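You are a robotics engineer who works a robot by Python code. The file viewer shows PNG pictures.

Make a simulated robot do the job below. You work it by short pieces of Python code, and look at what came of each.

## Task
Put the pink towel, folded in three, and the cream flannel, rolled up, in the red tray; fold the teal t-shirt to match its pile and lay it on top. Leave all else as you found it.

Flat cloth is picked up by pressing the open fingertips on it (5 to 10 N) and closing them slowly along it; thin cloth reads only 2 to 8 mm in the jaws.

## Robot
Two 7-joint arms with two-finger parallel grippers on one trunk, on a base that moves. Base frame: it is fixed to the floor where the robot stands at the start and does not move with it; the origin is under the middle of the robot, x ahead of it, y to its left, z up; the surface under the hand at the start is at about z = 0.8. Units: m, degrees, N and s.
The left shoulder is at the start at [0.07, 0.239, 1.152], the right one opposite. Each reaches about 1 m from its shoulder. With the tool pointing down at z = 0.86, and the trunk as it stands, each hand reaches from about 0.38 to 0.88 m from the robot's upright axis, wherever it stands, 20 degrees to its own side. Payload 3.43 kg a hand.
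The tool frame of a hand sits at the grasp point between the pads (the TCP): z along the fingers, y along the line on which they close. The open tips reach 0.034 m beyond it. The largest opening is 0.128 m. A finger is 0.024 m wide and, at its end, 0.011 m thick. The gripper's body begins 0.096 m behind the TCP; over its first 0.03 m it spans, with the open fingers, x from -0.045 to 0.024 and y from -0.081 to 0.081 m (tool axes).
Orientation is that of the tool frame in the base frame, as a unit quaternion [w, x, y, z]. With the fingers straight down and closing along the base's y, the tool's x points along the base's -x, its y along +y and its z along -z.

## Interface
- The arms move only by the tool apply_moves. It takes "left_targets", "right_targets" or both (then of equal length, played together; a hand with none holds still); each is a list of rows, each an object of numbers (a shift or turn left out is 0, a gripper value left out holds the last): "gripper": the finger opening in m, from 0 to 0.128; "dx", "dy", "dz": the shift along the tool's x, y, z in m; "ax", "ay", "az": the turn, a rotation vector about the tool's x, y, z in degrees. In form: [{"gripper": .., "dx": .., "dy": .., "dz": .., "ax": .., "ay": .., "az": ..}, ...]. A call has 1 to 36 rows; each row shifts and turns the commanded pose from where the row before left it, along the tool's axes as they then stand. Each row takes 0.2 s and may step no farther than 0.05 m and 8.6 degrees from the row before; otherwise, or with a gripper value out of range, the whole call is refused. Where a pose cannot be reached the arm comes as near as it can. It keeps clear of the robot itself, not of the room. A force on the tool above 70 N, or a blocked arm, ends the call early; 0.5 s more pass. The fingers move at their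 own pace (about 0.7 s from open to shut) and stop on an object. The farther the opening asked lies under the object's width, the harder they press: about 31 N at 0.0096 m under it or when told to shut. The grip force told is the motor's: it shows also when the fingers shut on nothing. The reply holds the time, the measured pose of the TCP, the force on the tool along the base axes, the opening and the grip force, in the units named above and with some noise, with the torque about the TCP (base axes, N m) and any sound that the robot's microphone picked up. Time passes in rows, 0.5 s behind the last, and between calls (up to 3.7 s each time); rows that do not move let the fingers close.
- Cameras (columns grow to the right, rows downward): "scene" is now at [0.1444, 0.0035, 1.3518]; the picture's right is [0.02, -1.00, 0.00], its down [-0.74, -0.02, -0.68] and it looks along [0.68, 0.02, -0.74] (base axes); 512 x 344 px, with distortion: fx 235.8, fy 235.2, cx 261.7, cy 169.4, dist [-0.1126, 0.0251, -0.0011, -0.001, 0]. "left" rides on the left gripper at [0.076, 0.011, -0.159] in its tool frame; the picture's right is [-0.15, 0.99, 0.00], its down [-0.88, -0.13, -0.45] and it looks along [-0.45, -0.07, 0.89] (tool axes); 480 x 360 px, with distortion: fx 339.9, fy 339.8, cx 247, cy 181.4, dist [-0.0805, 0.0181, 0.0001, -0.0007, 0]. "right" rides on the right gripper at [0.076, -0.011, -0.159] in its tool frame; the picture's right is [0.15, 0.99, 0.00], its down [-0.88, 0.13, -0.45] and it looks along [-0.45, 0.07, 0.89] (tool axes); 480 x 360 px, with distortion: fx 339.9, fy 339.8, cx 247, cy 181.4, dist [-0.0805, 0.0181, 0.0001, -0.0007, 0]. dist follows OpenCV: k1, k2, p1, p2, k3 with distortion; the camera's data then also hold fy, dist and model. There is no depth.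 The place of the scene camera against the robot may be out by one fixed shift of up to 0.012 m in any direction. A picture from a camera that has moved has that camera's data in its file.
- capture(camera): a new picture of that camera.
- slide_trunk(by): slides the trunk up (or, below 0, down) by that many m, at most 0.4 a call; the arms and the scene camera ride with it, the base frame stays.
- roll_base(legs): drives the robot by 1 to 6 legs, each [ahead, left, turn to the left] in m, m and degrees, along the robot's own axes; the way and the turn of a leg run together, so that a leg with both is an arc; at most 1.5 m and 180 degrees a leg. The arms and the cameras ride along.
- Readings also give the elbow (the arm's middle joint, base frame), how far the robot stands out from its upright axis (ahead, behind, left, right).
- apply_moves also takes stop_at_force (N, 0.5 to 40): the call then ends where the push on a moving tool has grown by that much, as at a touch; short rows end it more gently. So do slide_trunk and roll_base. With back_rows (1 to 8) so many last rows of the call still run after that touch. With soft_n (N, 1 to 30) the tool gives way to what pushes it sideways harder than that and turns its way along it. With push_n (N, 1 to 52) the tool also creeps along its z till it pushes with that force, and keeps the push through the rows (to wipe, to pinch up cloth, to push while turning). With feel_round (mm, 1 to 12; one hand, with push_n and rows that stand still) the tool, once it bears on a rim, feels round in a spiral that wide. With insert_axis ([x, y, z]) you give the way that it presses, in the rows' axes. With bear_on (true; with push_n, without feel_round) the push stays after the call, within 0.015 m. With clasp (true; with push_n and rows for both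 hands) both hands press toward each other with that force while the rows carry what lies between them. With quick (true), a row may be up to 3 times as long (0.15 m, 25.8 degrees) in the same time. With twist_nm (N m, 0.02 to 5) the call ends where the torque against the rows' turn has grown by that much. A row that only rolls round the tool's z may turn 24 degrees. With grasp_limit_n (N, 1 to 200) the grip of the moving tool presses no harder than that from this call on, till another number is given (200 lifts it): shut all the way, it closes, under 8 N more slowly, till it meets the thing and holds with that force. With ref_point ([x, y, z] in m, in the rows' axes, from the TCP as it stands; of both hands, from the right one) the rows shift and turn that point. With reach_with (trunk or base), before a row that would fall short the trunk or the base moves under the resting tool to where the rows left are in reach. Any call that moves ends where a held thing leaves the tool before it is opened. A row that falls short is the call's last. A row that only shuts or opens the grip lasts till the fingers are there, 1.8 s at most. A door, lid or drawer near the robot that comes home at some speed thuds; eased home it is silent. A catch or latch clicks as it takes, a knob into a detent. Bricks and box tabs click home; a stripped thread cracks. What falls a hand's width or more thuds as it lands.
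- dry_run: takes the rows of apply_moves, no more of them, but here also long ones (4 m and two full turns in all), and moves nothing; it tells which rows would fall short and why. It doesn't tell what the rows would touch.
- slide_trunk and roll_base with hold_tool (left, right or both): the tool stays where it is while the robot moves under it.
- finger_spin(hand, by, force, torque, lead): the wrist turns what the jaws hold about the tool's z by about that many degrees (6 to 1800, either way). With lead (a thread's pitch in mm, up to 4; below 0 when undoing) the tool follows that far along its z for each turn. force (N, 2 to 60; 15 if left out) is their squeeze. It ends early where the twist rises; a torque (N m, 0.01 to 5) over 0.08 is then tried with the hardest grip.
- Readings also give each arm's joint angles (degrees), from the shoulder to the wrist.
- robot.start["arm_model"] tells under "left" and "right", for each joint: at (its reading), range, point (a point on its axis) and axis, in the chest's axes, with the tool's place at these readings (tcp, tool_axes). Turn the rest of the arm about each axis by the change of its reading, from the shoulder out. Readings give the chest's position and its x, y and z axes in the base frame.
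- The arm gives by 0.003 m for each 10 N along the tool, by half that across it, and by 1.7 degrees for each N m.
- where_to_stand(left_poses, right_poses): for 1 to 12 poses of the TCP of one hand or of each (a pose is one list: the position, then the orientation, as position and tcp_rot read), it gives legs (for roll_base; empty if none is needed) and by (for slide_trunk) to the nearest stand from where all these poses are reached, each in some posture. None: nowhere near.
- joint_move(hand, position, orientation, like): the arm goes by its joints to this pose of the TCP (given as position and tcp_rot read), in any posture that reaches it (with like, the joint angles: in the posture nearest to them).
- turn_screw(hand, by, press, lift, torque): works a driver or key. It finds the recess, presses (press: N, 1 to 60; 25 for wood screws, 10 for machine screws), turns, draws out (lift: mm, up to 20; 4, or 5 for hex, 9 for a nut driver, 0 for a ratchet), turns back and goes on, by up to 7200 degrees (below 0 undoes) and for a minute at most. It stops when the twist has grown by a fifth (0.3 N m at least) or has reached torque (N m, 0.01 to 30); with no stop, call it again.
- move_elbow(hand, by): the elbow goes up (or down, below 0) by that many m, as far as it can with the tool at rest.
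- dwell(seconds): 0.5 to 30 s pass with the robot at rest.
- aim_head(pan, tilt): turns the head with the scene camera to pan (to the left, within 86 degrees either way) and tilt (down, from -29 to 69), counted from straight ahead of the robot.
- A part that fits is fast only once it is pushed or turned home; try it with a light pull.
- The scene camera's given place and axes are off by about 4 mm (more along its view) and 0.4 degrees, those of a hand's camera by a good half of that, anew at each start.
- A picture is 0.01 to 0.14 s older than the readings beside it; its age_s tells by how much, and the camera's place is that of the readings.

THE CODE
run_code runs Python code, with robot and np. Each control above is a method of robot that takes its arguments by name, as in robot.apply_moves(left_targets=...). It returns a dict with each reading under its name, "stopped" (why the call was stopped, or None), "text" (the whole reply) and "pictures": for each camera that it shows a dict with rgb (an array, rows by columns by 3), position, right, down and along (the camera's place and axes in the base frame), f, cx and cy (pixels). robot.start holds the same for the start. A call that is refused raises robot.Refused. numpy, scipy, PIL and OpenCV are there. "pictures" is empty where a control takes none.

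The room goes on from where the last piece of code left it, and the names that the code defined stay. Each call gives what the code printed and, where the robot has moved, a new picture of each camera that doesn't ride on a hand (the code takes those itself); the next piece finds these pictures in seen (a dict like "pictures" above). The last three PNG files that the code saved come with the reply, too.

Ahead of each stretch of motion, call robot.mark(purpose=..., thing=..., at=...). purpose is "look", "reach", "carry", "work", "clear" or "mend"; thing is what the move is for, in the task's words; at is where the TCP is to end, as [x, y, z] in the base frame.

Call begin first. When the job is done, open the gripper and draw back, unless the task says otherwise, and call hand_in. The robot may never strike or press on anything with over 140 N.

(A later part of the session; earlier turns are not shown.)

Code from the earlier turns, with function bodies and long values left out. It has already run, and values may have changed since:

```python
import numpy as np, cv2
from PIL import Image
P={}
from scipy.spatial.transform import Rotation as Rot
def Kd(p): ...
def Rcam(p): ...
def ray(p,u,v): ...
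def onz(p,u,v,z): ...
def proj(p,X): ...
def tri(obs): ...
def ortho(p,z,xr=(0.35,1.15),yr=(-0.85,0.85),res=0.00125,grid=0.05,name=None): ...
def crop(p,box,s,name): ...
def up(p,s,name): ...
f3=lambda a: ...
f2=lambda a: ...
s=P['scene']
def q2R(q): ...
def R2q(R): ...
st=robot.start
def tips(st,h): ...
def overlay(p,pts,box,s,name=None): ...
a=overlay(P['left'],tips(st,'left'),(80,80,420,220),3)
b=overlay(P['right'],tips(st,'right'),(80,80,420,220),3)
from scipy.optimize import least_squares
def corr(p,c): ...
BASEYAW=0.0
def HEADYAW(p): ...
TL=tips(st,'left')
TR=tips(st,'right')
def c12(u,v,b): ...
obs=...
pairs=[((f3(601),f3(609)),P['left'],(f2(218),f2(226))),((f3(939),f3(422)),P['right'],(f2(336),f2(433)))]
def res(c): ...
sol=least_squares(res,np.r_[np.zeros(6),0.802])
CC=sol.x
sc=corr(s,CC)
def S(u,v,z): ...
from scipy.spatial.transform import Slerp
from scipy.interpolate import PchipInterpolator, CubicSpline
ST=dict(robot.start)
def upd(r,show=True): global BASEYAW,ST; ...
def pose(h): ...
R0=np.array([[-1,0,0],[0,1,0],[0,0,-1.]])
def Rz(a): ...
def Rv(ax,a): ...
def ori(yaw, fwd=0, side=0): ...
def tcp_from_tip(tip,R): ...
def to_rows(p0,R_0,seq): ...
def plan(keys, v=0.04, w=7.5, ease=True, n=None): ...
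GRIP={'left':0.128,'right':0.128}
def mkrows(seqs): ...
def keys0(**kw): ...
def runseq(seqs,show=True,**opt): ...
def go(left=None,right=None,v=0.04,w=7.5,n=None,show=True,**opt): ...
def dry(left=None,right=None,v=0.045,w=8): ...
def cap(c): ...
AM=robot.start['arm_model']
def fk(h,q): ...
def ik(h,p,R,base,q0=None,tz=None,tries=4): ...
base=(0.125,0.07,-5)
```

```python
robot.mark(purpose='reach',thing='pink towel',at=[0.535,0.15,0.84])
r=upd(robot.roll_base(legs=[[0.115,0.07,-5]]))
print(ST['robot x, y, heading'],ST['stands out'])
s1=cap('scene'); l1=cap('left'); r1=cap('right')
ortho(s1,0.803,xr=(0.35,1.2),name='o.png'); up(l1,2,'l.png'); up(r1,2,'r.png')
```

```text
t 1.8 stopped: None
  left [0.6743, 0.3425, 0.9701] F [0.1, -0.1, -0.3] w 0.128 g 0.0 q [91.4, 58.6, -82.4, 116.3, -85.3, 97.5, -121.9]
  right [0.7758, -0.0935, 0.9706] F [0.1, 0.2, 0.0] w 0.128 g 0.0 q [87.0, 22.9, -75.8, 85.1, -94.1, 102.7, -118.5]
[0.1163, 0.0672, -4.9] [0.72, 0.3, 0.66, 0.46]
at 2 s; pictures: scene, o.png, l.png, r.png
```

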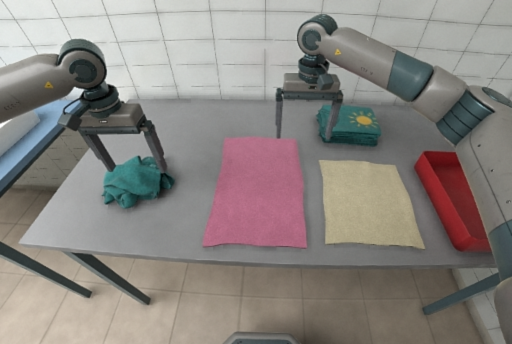

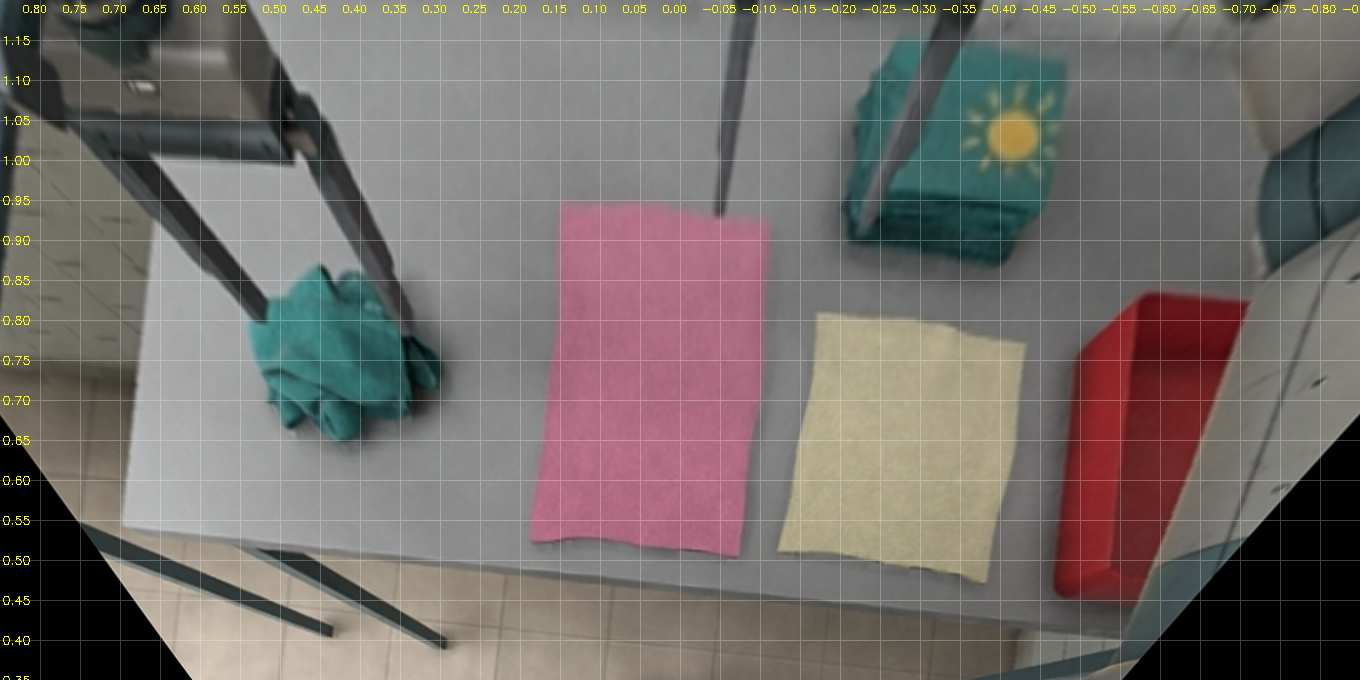

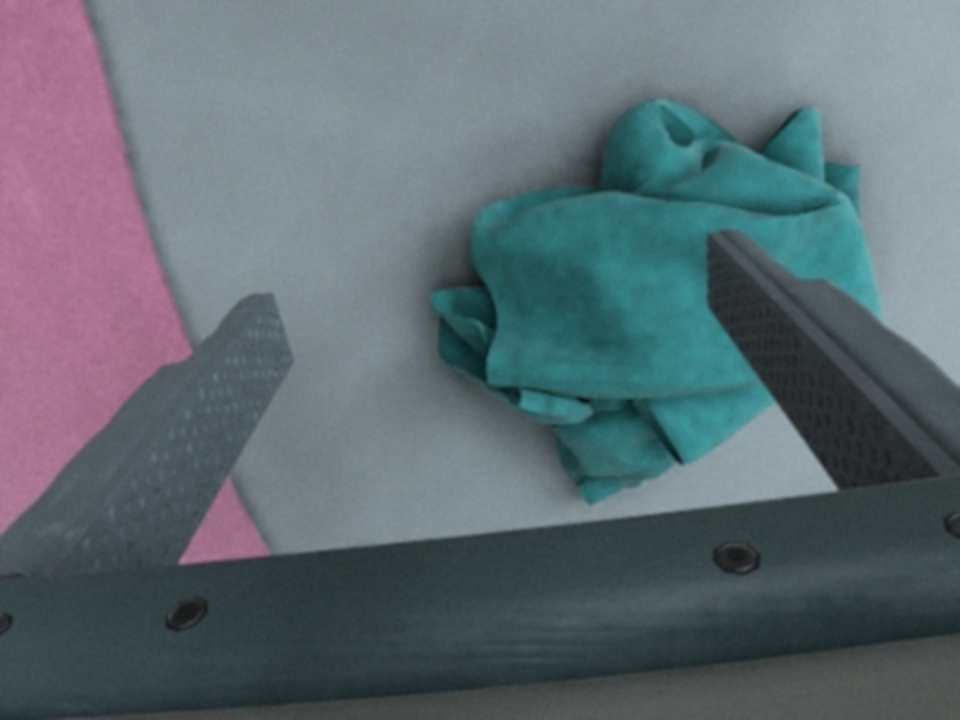

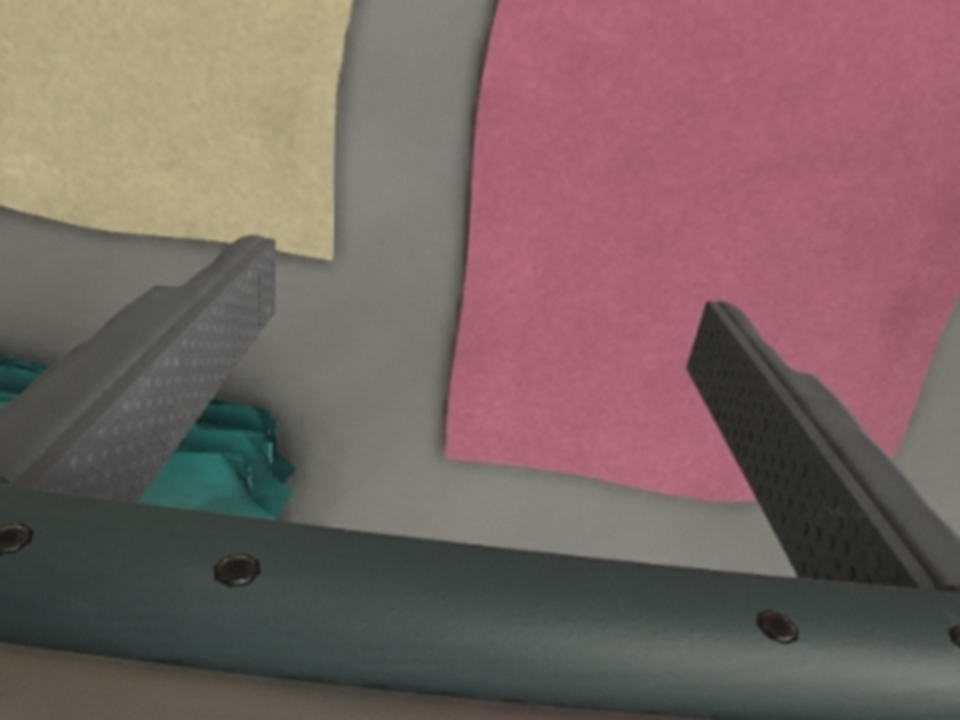

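```python
SHIRT_L1=l1; SHIRT_S1=s1
def mask(im,kind):
    h=cv2.cvtColor(im,cv2.COLOR_RGB2HSV).astype(int); H,Sa,V=h[...,0],h[...,1],h[...,2]
    if kind=='pink': m=(H>155)&(H<176)&(Sa>60)&(V>90)
    if kind=='cream': m=(H>17)&(H<33)&(Sa>38)&(V>110)
    if kind=='teal': m=(H>78)&(H<95)&(Sa>95)
    if kind=='red': m=((H>172)|(H<5))&(Sa>140)
    return m.astype(np.uint8)
def outline(p,z,kind,xr=(0.35,1.2),yr=(-0.9,0.85),res=0.001,near=None):
    im=ortho(p,z,xr,yr,res,grid=0); m=mask(im,kind)
    cs,_=cv2.findContours(m,cv2.RETR_EXTERNAL,cv2.CHAIN_APPROX_NONE)
    cs=[c for c in cs if cv2.contourArea(c)>500]
    W=[np.stack([xr[1]-c[:,0,1]*res,yr[1]-c[:,0,0]*res],1) for c in cs]
    i=int(np.argmax([cv2.contourArea(c) for c in cs])) if near is None else int(np.argmin([np.linalg.norm(w.mean(0)-near) for w in W]))
    return W[i]
def corners(W,yaw=-5):
    L=W@Rz(yaw)[:2,:2]
    return {n:np.round(W[np.argmax(L@np.array(d))],4) for n,d in dict(NL=(-1,1),NR=(-1,-1),FR=(1,-1),FL=(1,1)).items()}
W=outline(s1,0.803,'pink'); c=corners(W); print(c)
print('right cam FR',onz(r1,f2(446),f2(458),0.803),'flannel FL',onz(r1,f2(333),f2(260),0.803))
print(corners(outline(s1,0.803,'cream')))
print(tri([(P['right'],f2(336),f2(433)),(r1,f2(333),f2(260))]))
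print(cv2.minAreaRect((W*1000).astype(np.float32)))
YT=-5.2; ex=Rz(YT)[:,0]; ey=Rz(YT)[:,1]; ez=np.array([0,0,1.])
FL=np.r_[0.946,0.149,0.803]; FR=np.r_[0.925,-0.115,0.803]
Rt=ori(YT)
for ins in (0.025,0.04,0.05):
    a=tcp_from_tip(FL-0.016*ex-ins*ey,Rt); b=tcp_from_tip(FR-0.016*ex+ins*ey,Rt)
    print(ins,np.linalg.norm(a-b)); dry(left=[(a+0.04*ez,Rt,0.035),(a,Rt)],right=[(b+0.04*ez,Rt,0.035),(b,Rt)])
```

```text
{'NL': array([0.525, 0.185]), 'NR': array([ 0.504, -0.07 ]), 'FR': array([ 0.92 , -0.108]), 'FL': array([0.942, 0.145])}
right cam FR [ 0.92707751 -0.11217852  0.803     ] flannel FL [ 0.81044251 -0.17253542  0.803     ]
{'NL': array([ 0.51 , -0.125]), 'NR': array([ 0.472, -0.379]), 'FR': array([ 0.771, -0.424]), 'FL': array([ 0.805, -0.175])}
(array([ 0.80837414, -0.1712977 ,  0.80915125]), [array([0.2, 0. ]), array([-0.2,  0. ])])
((725.6151123046875, 33.755889892578125), (269.5943908691406, 432.5672607421875), 84.46766662597656)
0.025 0.21483790042290732
14 rows: every row is in reach
0.04 0.1848413306947255
15 rows: every row is in reach
0.05 0.16484431114310888
15 rows: every row is in reach
at 2 s; pictures: scene
```

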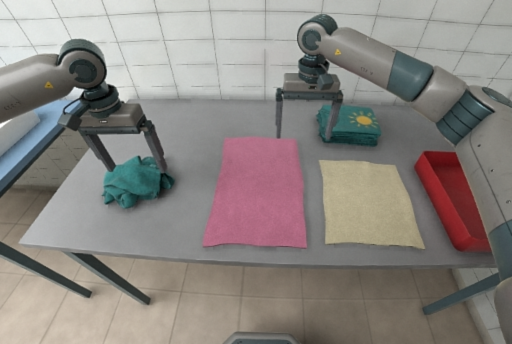

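```python
for ins in (0.055,0.06,0.07,0.09):
    a=tcp_from_tip(FL-0.016*ex-ins*ey,Rt); b=tcp_from_tip(FR-0.016*ex+ins*ey,Rt)
    print(ins,np.linalg.norm(a-b)); dry(left=[(a+0.04*ez,Rt,0.035),(a,Rt)],right=[(b+0.04*ez,Rt,0.035),(b,Rt)])
crop(s1,(40,30,190,180),7,'g.png')
```

```text
0.055 0.15484609006323247
15 rows: every row is in reach
0.06 0.14484811458729902
15 rows: every row is in reach
0.07 0.1248531364553751
16 rows: every row is in reach
0.09 0.08487028012940076
16 rows: every row is in reach
at 2 s; pictures: scene, g.png
```

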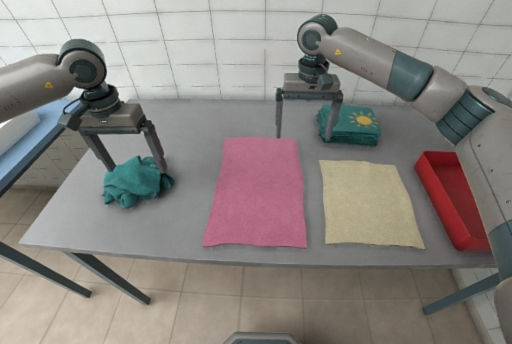

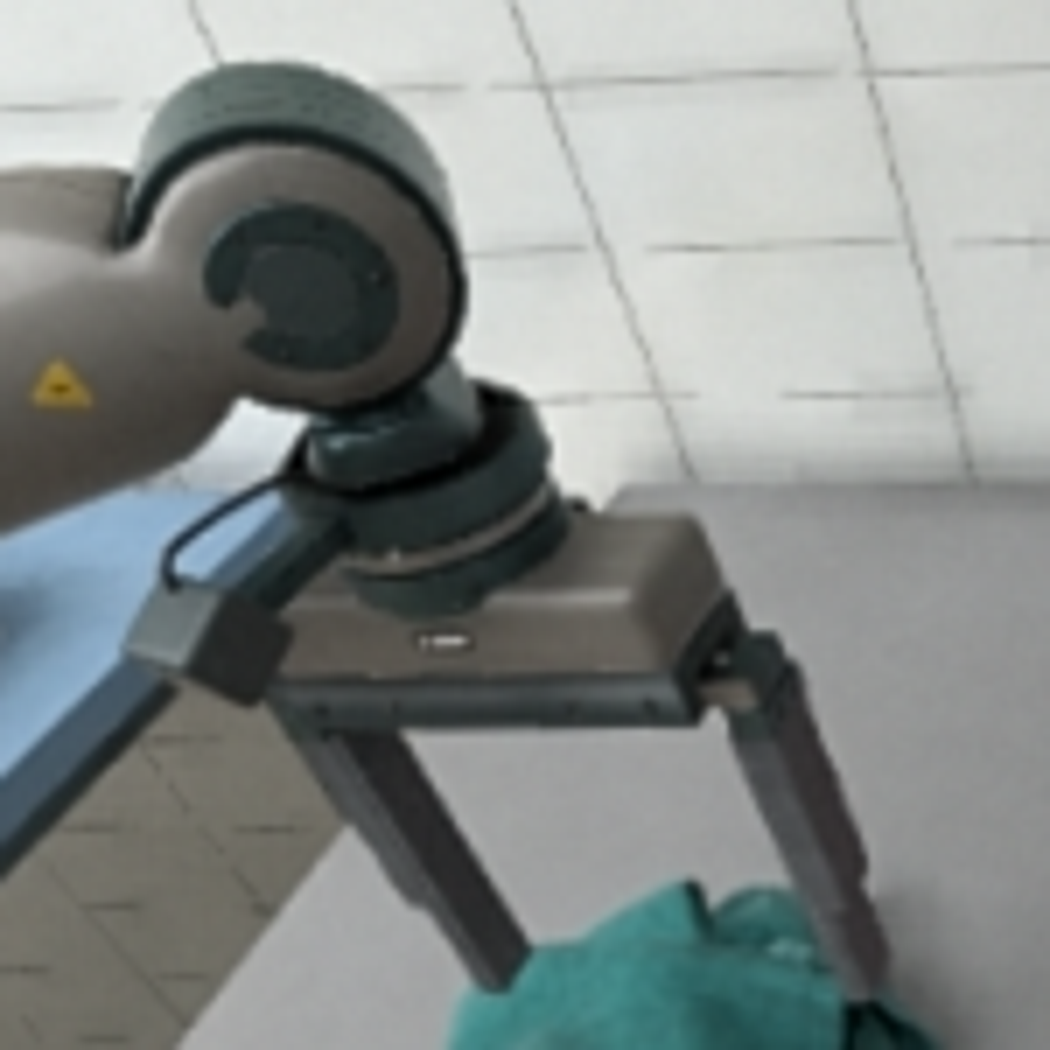

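```python
FR=np.r_[0.926,-0.113,0.803]
a=tcp_from_tip(FL-0.018*ex-0.028*ey,Rt); b=tcp_from_tip(FR-0.016*ex+0.028*ey,Rt)
robot.mark(purpose='reach',thing='pink towel',at=list(a))
go(left=[(a+0.07*ez-0.06*ex+0.05*ey,Rt,0.05),(a+0.016*ez,Rt,0.036)],right=[(b+0.07*ez-0.035*ex,Rt,0.05),(b+0.016*ez,Rt,0.036)])
l=cap('left'); r=cap('right')
def both(l,r,name='h.png',s=2,box=None):
    ims=[Image.fromarray(x['rgb']) for x in(l,r)]
    if box: ims=[i.crop(box) for i in ims]
    Image.fromarray(np.hstack([np.array(i.resize((i.width*s,i.height*s),Image.BICUBIC)) for i in ims])).save(name)
both(l,r)
```

```text
t 5.5 stopped: None
  left [0.9241, 0.122, 0.8548] F [0.0, 0.3, -0.1] w 0.0362 g 0.0 q [84.4, 11.0, -86.6, 45.7, -95.8, 87.3, -145.6]
  right [0.9111, -0.0847, 0.8548] F [0.2, -0.2, -0.1] w 0.0362 g 0.1 q [83.4, 4.8, -82.5, 39.0, -99.7, 88.6, -145.7]
  extra {"left joints allow a turn about the tool's z of": [20.0, -320.0], "right joints allow a turn about the tool's z of": [320.0, -20.0]}
at 5 s; pictures: scene, h.png
```

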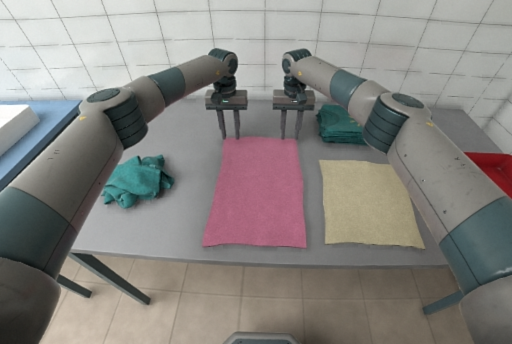

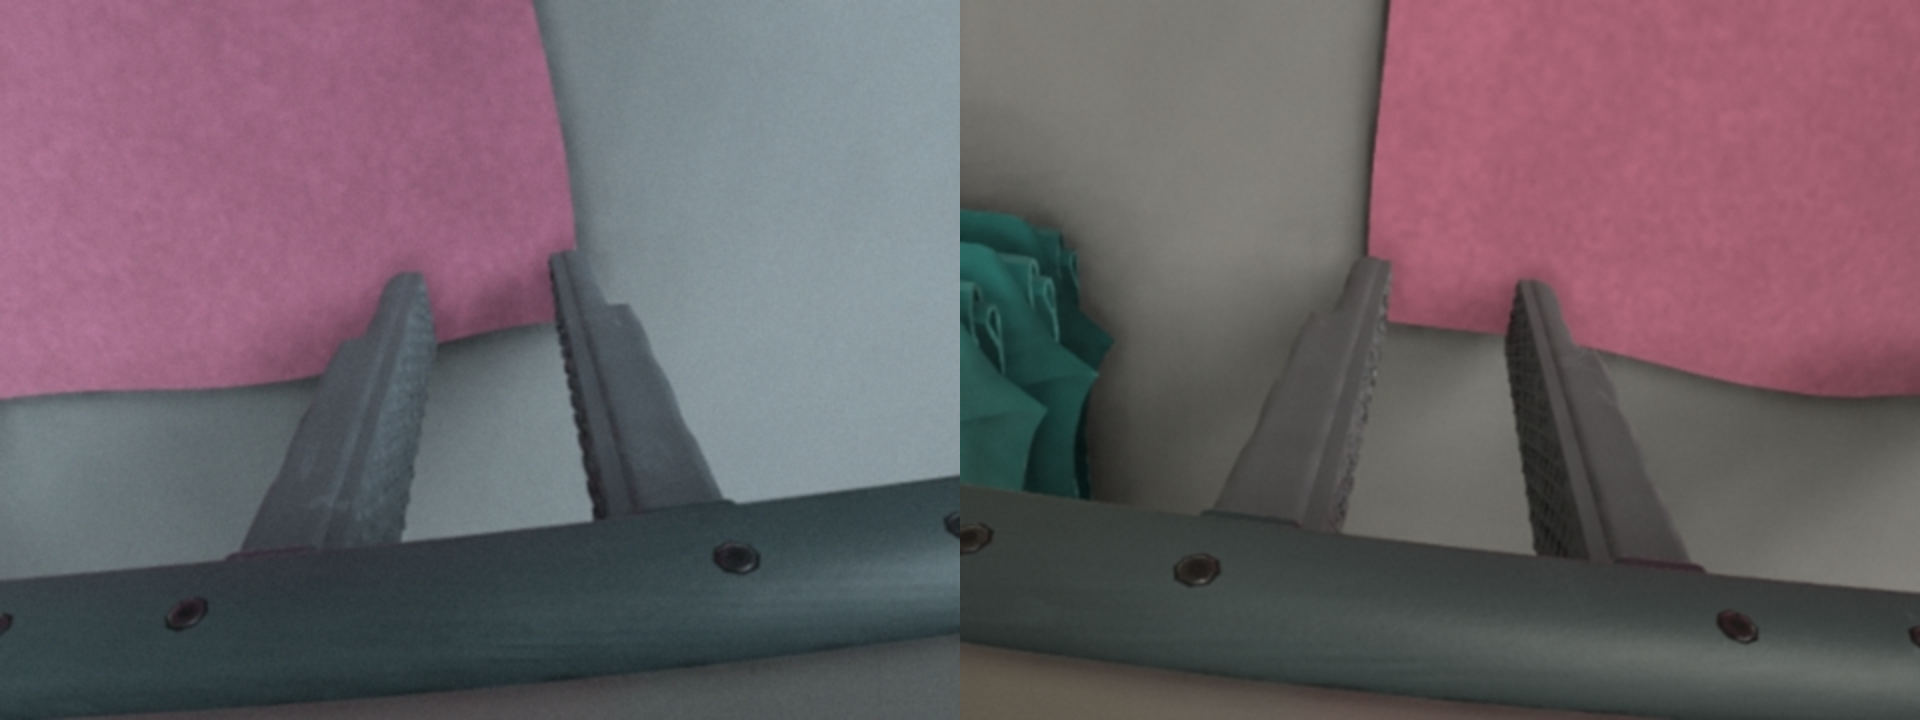

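```python
def pinch_rows(g0,down,shift,wait=5,step=0.004):
    rows=[dict(dz=down*0.6),dict(dz=down*0.4)]+[dict() if False else dict(dz=0.0) for _ in range(wait)]
    n=int(round(g0/step))
    for i in range(1,n+1): rows.append(dict(gripper=float(max(0,g0*(1-i/n))),dy=float(shift/n)))
    rows+=[dict(dz=0.0),dict(dz=0.0)]
    return rows
robot.mark(purpose='reach',thing='pink towel',at=[0.924,0.108,0.837])
r=robot.apply_moves(left_targets=pinch_rows(0.036,0.012,-0.014),right_targets=pinch_rows(0.036,0.012,0.014),push_n=7)
upd(r); GRIP['left']=GRIP['right']=0.0; print(r['text'])
l=cap('left'); r=cap('right'); both(l,r)
```

```text
t 9.3 stopped: None
  left [0.9226, 0.1085, 0.8374] F [0.5, 2.4, 7.1] w 0.0034 g 31.3 q [83.2, 8.9, -87.2, 43.2, -96.5, 85.9, -145.9]
  right [0.9123, -0.0714, 0.838] F [-0.5, -2.1, 6.8] w 0.0042 g 6.1 q [82.3, 1.9, -83.0, 34.4, -100.0, 87.1, -147.1]
  extra {'left_mean force': [0.27, 2.24, 7.41], 'right_mean force': [-0.18, -2.43, 7.38], "left joints allow a turn about the tool's z of": [20.0, -320.0], "right joints allow a turn about the tool's z of": [320.0, -20.0]}
clock: 9.3
left_position: [0.9226, 0.1085, 0.8374]
left_tcp_rot: [0.004, 0.046, 0.999, 0.002]
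left_force: [0.5, 2.4, 7.1]
left_mean force: [0.27, 2.24, 7.41]
left_wrist_torque: [-0.04, 0.09, 0.01]
left_width: 0.0034
left_finger_force: 31.3
left_joint angles: [83.2, 8.9, -87.2, 43.2, -96.5, 85.9, -145.9]
left_elbow: [0.636, 0.295, 1.102]
right_position: [0.9123, -0.0714, 0.838]
right_tcp_rot: [0.001, 0.048, 0.999, 0.001]
right_force: [-0.5, -2.1, 6.8]
right_mean force: [-0.18, -2.43, 7.38]
right_wrist_torque: [-0.02, 0.0, 0.0]
right_width: 0.0042
right_finger_force: 6.1
right_joint angles: [82.3, 1.9, -83.0, 34.4, -100.0, 87.1, -147.1]
right_elbow: [0.594, -0.197, 1.098]
left joints allow a turn about the tool's z of: [20.0, -320.0]
right joints allow a turn about the tool's z of: [320.0, -20.0]
trunk travel left (down, up): [-0.632, 0.308]
robot x, y, heading: [0.1162, 0.0672, -4.9]
stands out: [0.86, 0.3, 0.35, 0.3]
chest position: [0.1237, 0.0655, 1.1508]
chest axes: [[0.9963, -0.0857, -0.0039], [0.0857, 0.9963, -0.0002], [0.0039, -0.0001, 1.0]]
head pan, tilt: [1.4, 47.1]
at 9 s; pictures: scene, h.png
```

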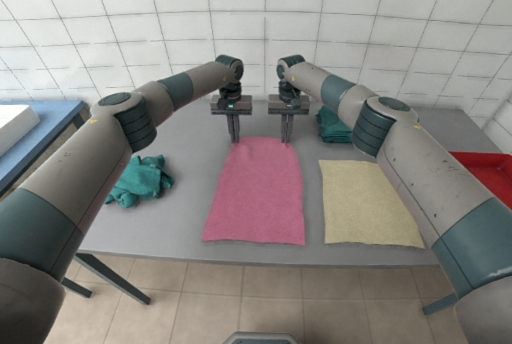

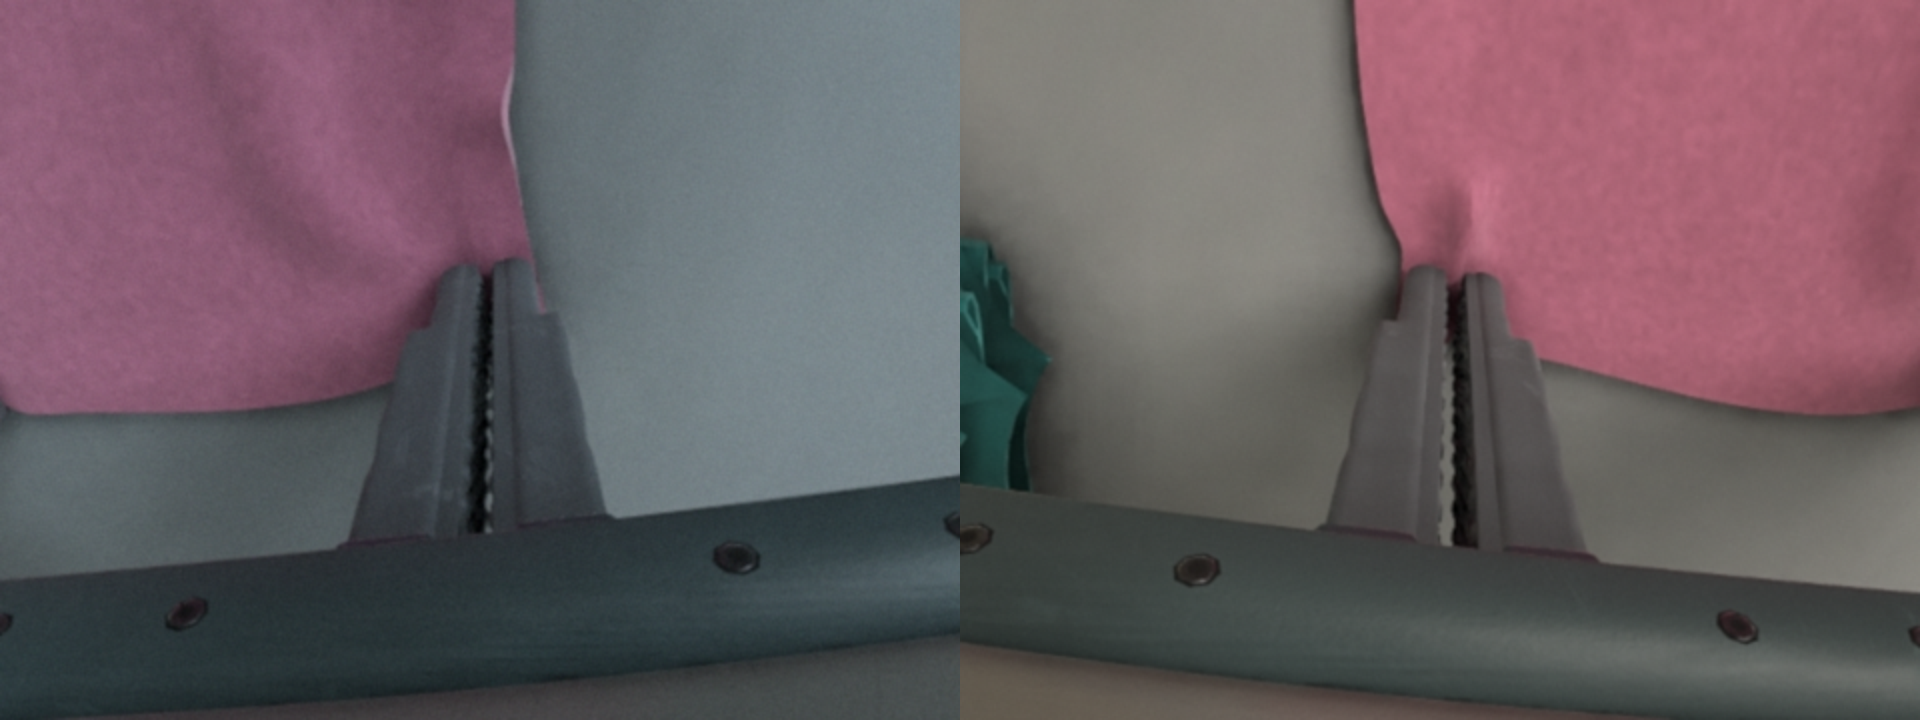

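```python
s2=cap('scene'); 
for h in('left','right'): print(ST[h+'_position'],ST[h+'_force'],ST[h+'_width'],ST[h+'_finger_force'])
W=outline(s2,0.803,'pink'); print(corners(W))
ortho(s2,0.803,xr=(0.45,1.05),yr=(-0.25,0.3),res=0.0006,name='o.png');
```

```text
[0.9226, 0.1085, 0.8374] [0.5, 2.4, 7.1] 0.0034 31.3
[0.9123, -0.0714, 0.838] [-0.5, -2.1, 6.8] 0.0042 6.1
{'NL': array([0.539, 0.188]), 'NR': array([ 0.511, -0.068]), 'FR': array([ 0.903, -0.083]), 'FL': array([0.936, 0.093])}
at 9 s; pictures: o.png
```

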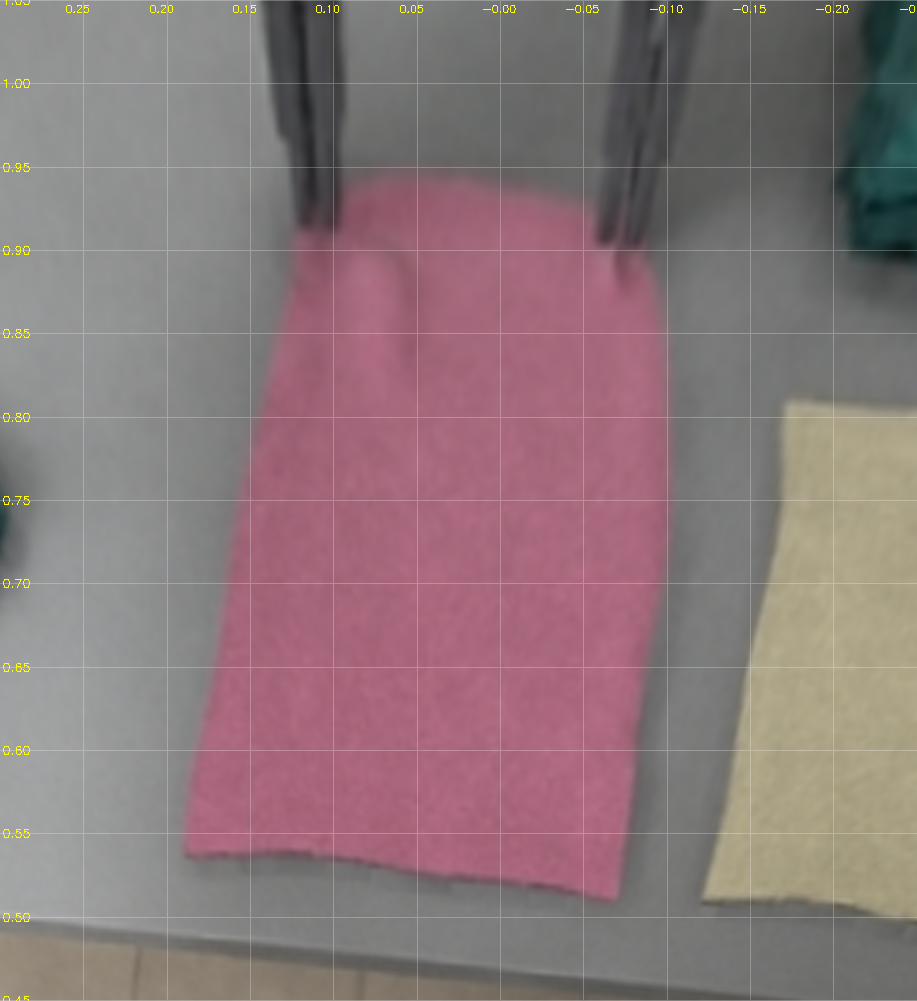

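```python
def tip(h): p,R=pose(h); return p+0.034*R[:,2]
YT=-5.6; ex=Rz(YT)[:,0]; ey=Rz(YT)[:,1]
N0=np.array([0.525,0.060,0.803])
def TW(s,t,z): return N0+s*ex+t*ey+z*ez
for h in('left','right'): print((tip(h)-N0)@ex,(tip(h)-N0)@ey)
prof=[(0.375,0.035,3),(0.335,0.080,10),(0.280,0.102,20),(0.225,0.085,30),(0.182,0.048,37),(0.162,0.022,40)]
kl=[(tcp_from_tip(TW(s_,0.090,z),ori(YT,f)),ori(YT,f)) for s_,z,f in prof]
kr=[(tcp_from_tip(TW(s_,-0.092,z),ori(YT,f)),ori(YT,f)) for s_,z,f in prof]
dry(left=kl,right=kr)
robot.mark(purpose='work',thing='pink towel',at=list(kl[-1][0]))
go(left=kl,right=kr,v=0.022,w=5)
l=cap('left'); r=cap('right'); both(l,r); s2=cap('scene'); crop(s2,(160,80,360,270),5,'c.png')
```

```text
0.3912342275941547 0.08721735908631954
0.39833849095086865 -0.09290773828775366
8 rows: every row is in reach
t 13.9 stopped: None
  left [0.6729, 0.1346, 0.8498] F [0.5, 0.9, 0.8] w 0.0028 g 30.6 q [77.4, 34.0, -98.6, 134.9, -147.2, 94.5, -78.4]
  right [0.6554, -0.0454, 0.8482] F [-1.1, 2.4, 0.7] w 0.0036 g 4.3 q [76.6, 25.2, -98.1, 131.5, -146.8, 100.1, -74.8]
  extra {"left joints allow a turn about the tool's z of": [130.0, -290.0], "right joints allow a turn about the tool's z of": [280.0, -140.0]}
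at 14 s; pictures: scene, h.png, c.png
```

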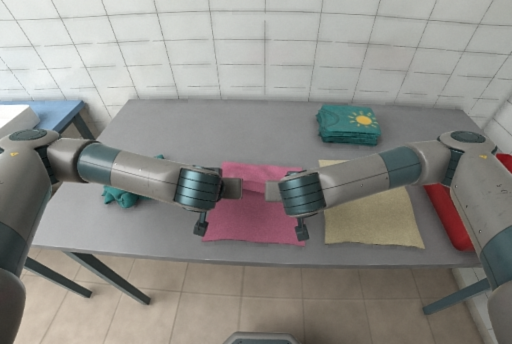

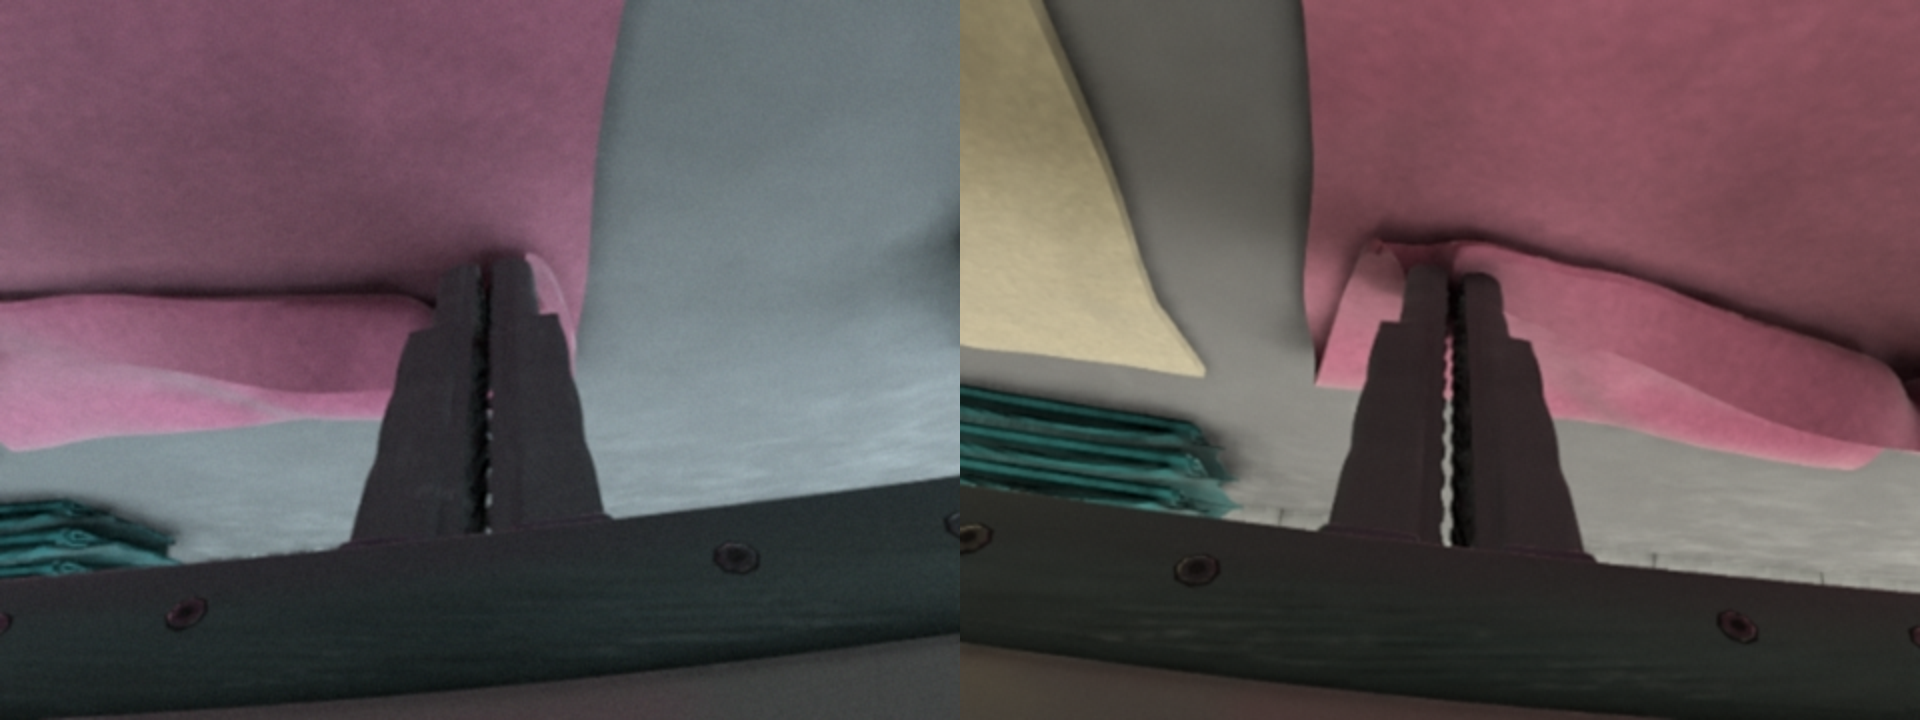

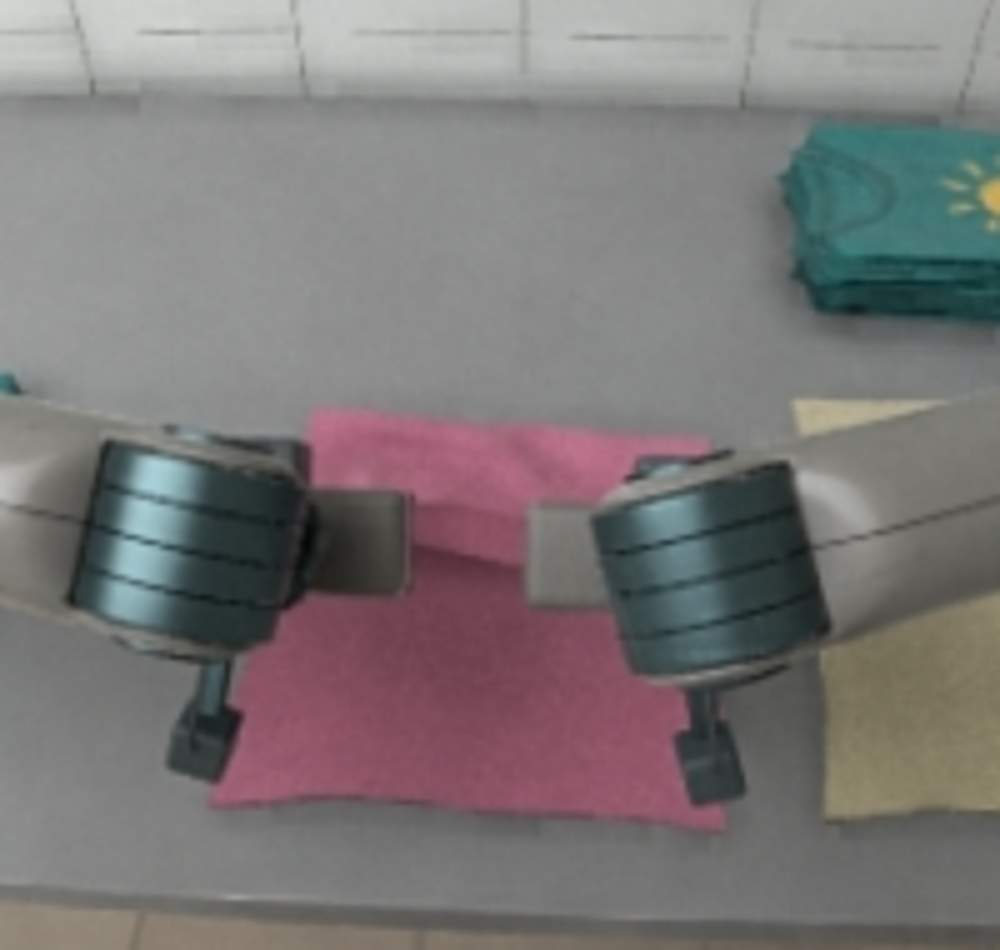

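```python
PILE_S=s2
ortho(s2,0.812,xr=(0.45,0.9),yr=(-0.2,0.3),res=0.0006,name='o.png')
def avg(c,n=6):
    ps=[cap(c) for _ in range(n)]; p=dict(ps[-1]); p['rgb']=np.mean([q['rgb'].astype(float) for q in ps],0).round().astype(np.uint8); return p
PILE_S=avg('scene')
crop(PILE_S,(305,92,395,155),12,'pile.png')
ortho(PILE_S,0.865,xr=(0.8,1.15),yr=(-0.5,-0.12),res=0.0004,name='po.png');
print(ST['right_width'],ST['right_finger_force'])
```

```text
0.0036 4.3
at 14 s; pictures: o.png, pile.png, po.png
```

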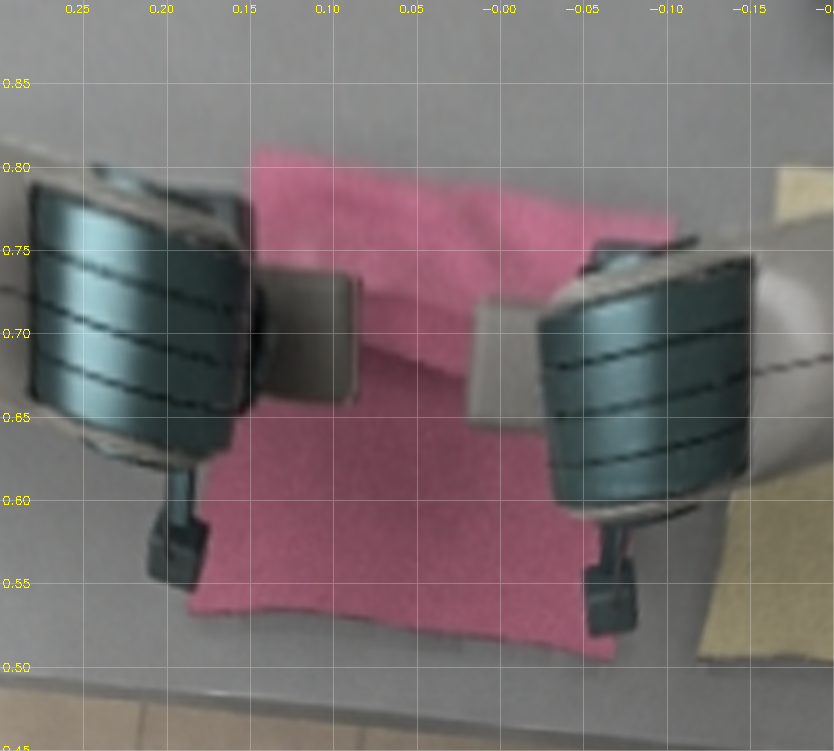

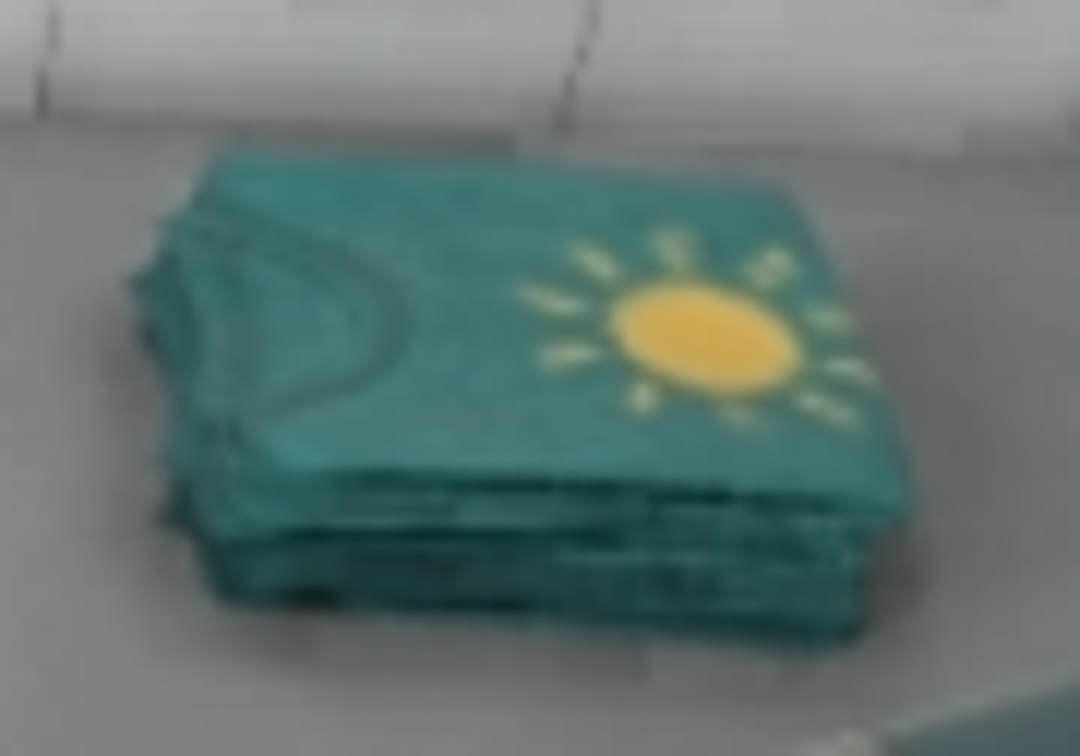

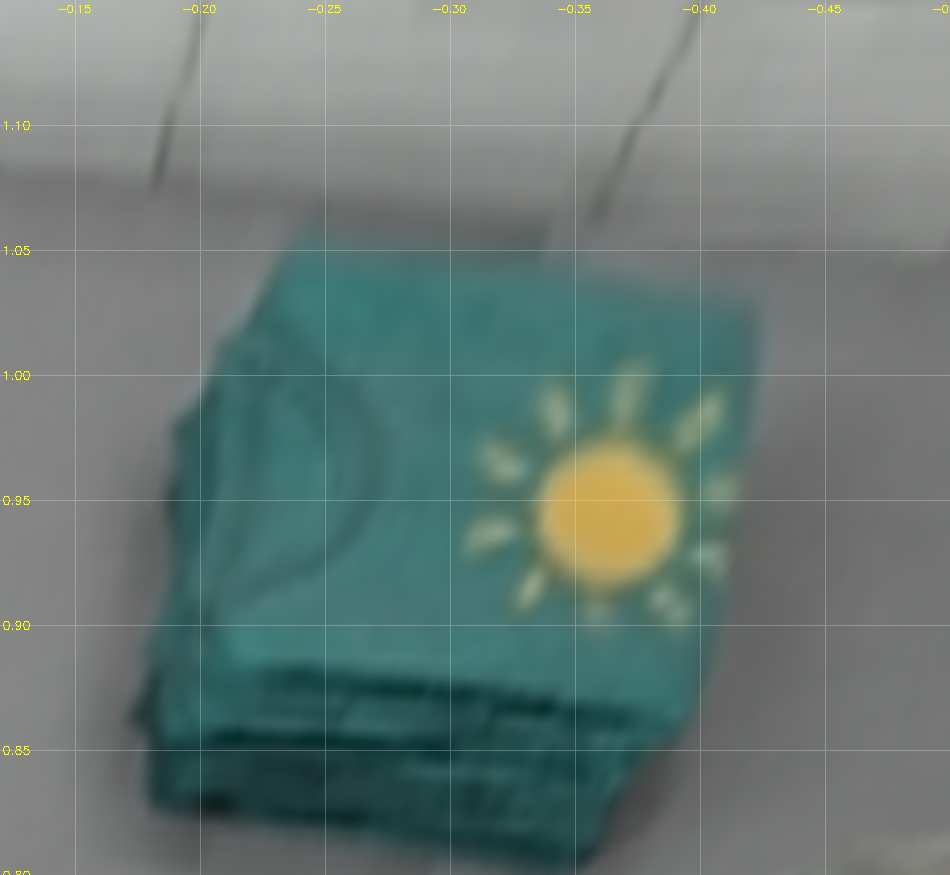

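```python
Rl=ori(YT,55)
kl=[(tcp_from_tip(TW(0.155,0.101,0.026),Rl),Rl)]; kr=[(tcp_from_tip(TW(0.160,-0.101,0.026),Rl),Rl)]
dry(left=kl,right=kr)
robot.mark(purpose='work',thing='pink towel',at=list(kl[-1][0]))
go(left=kl,right=kr,v=0.022,w=5)
l=cap('left'); r=cap('right'); both(l,r); s2=cap('scene'); crop(s2,(160,120,360,270),5,'c.png')
```

```text
2 rows: every row is in reach
t 15.5 stopped: None
  left [0.6615, 0.1474, 0.8483] F [-0.6, -0.6, 0.2] w 0.003 g 31.2 q [101.4, 15.5, -142.5, 140.4, -163.6, 94.2, -36.5]
  right [0.6474, -0.0535, 0.848] F [-0.8, 4.6, 0.2] w 0.0036 g 5.0 q [82.6, 21.3, -116.6, 136.0, -163.8, 104.5, -59.7]
  extra {"left joints allow a turn about the tool's z of": [140.0, -210.0], "right joints allow a turn about the tool's z of": [230.0, -150.0]}
at 16 s; pictures: scene, h.png, c.png
```

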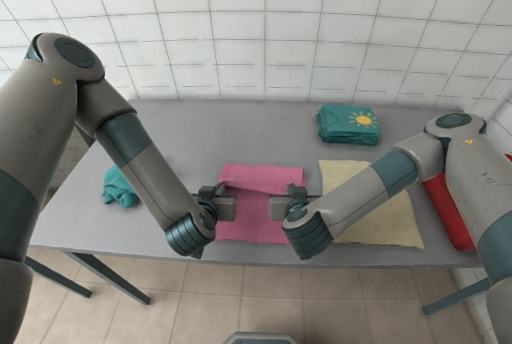

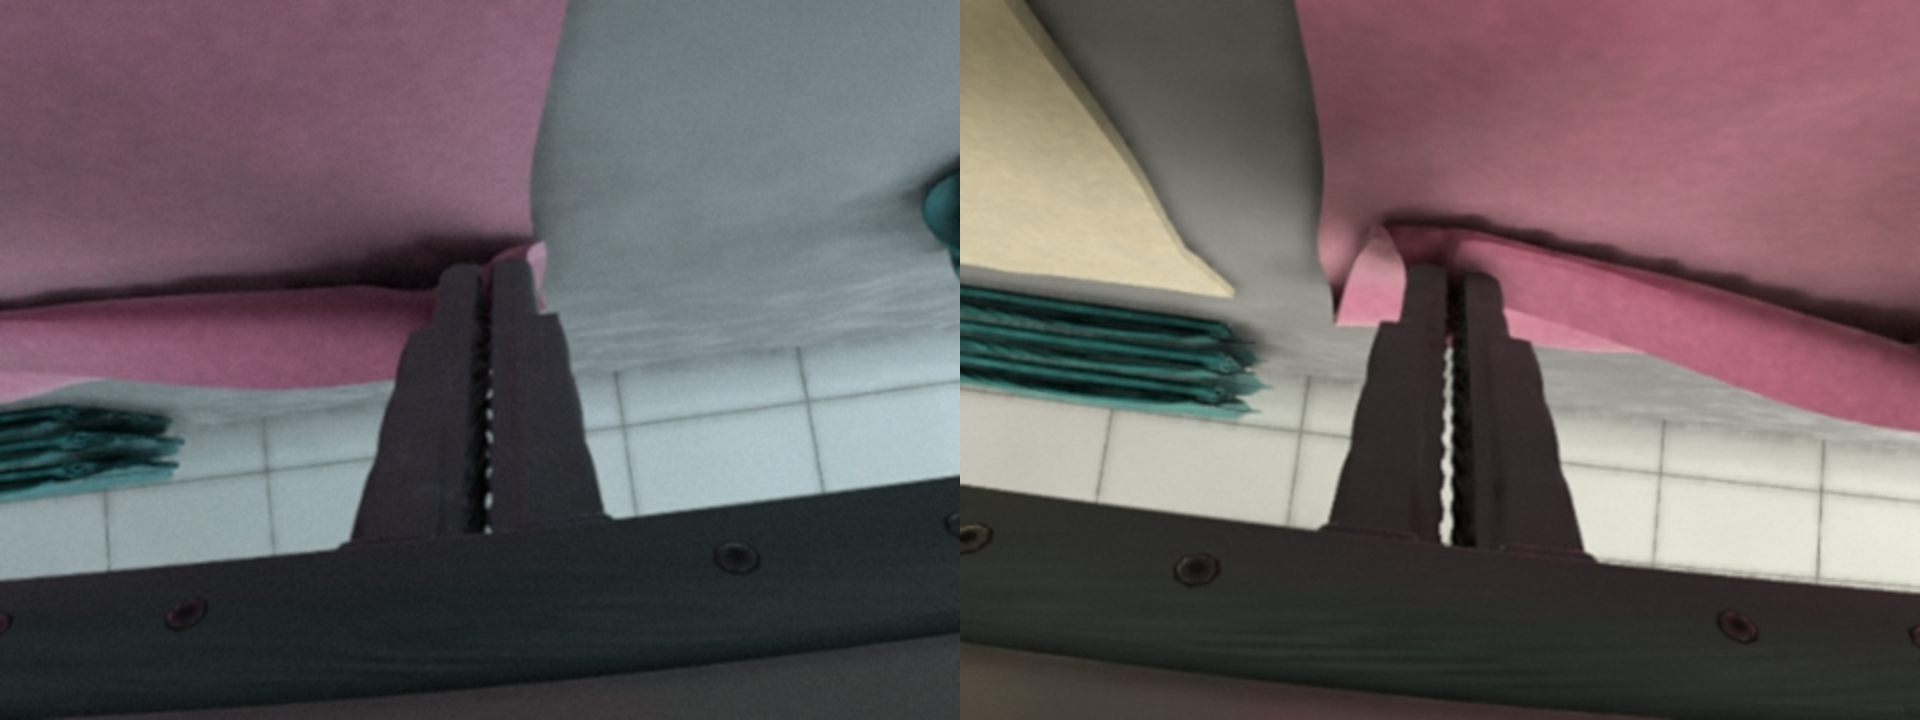

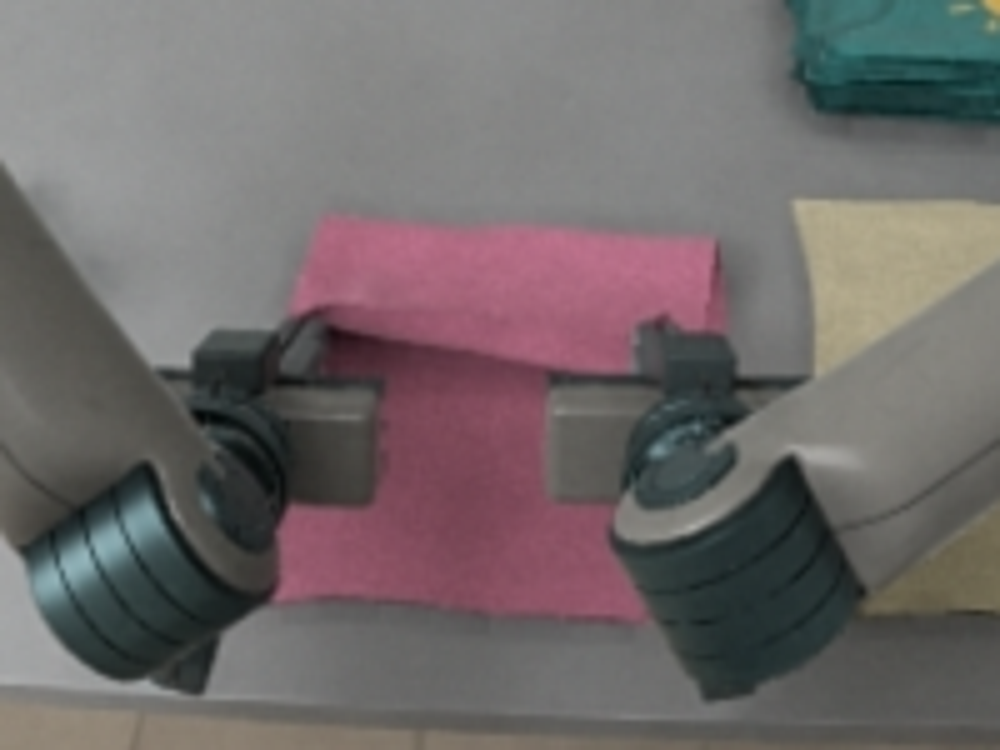

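```python
NL=np.array([0.537,0.189,0.803]); NR=np.array([0.510,-0.070,0.803]); Rt=ori(YT)
a=tcp_from_tip(NL+0.011*ex-0.028*ey,Rt); b=tcp_from_tip(NR+0.011*ex+0.028*ey,Rt)
R1=ori(YT,52); R2=ori(YT,35)
robot.mark(purpose='clear',thing='pink towel',at=list(a+0.025*ez))
kl=[(tcp_from_tip(TW(0.152,0.104,0.025),R1),R1,0.02),(tcp_from_tip(TW(0.115,0.106,0.045),R2),R2,0.036),(a+0.025*ez,Rt,0.036)]
kr=[(tcp_from_tip(TW(0.157,-0.104,0.025),R1),R1,0.02),(tcp_from_tip(TW(0.118,-0.106,0.045),R2),R2,0.036),(b+0.025*ez,Rt,0.036)]
dry(left=kl,right=kr)
q1=plan(keys0(left=kl[:1],right=kr[:1]),n=3,ease=False)
k2={'left':kl,'right':kr}; G0=dict(GRIP); GRIP.update(left=0.02,right=0.02)
q2=plan(k2,v=0.025,w=6); GRIP.update(G0)
runseq({h:q1[h]+q2[h] for h in q1})
l=cap('left'); r=cap('right'); both(l,r); s2=cap('scene'); crop(s2,(160,120,360,270),5,'c.png')
```

```text
7 rows: every row is in reach
t 19.6 stopped: None
  left [0.5452, 0.1608, 0.861] F [0.2, 0.3, 0.0] w 0.036 g 0.0 q [105.9, 31.5, -119.4, 135.3, -95.7, 65.5, -78.8]
  right [0.5233, -0.0432, 0.8616] F [0.2, 0.0, 0.2] w 0.0358 g 0.1 q [87.6, 27.0, -97.0, 132.1, -97.3, 85.7, -73.5]
  extra {"left joints allow a turn about the tool's z of": [90.0, -250.0], "right joints allow a turn about the tool's z of": [250.0, -100.0]}
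at 20 s; pictures: scene, h.png, c.png
```

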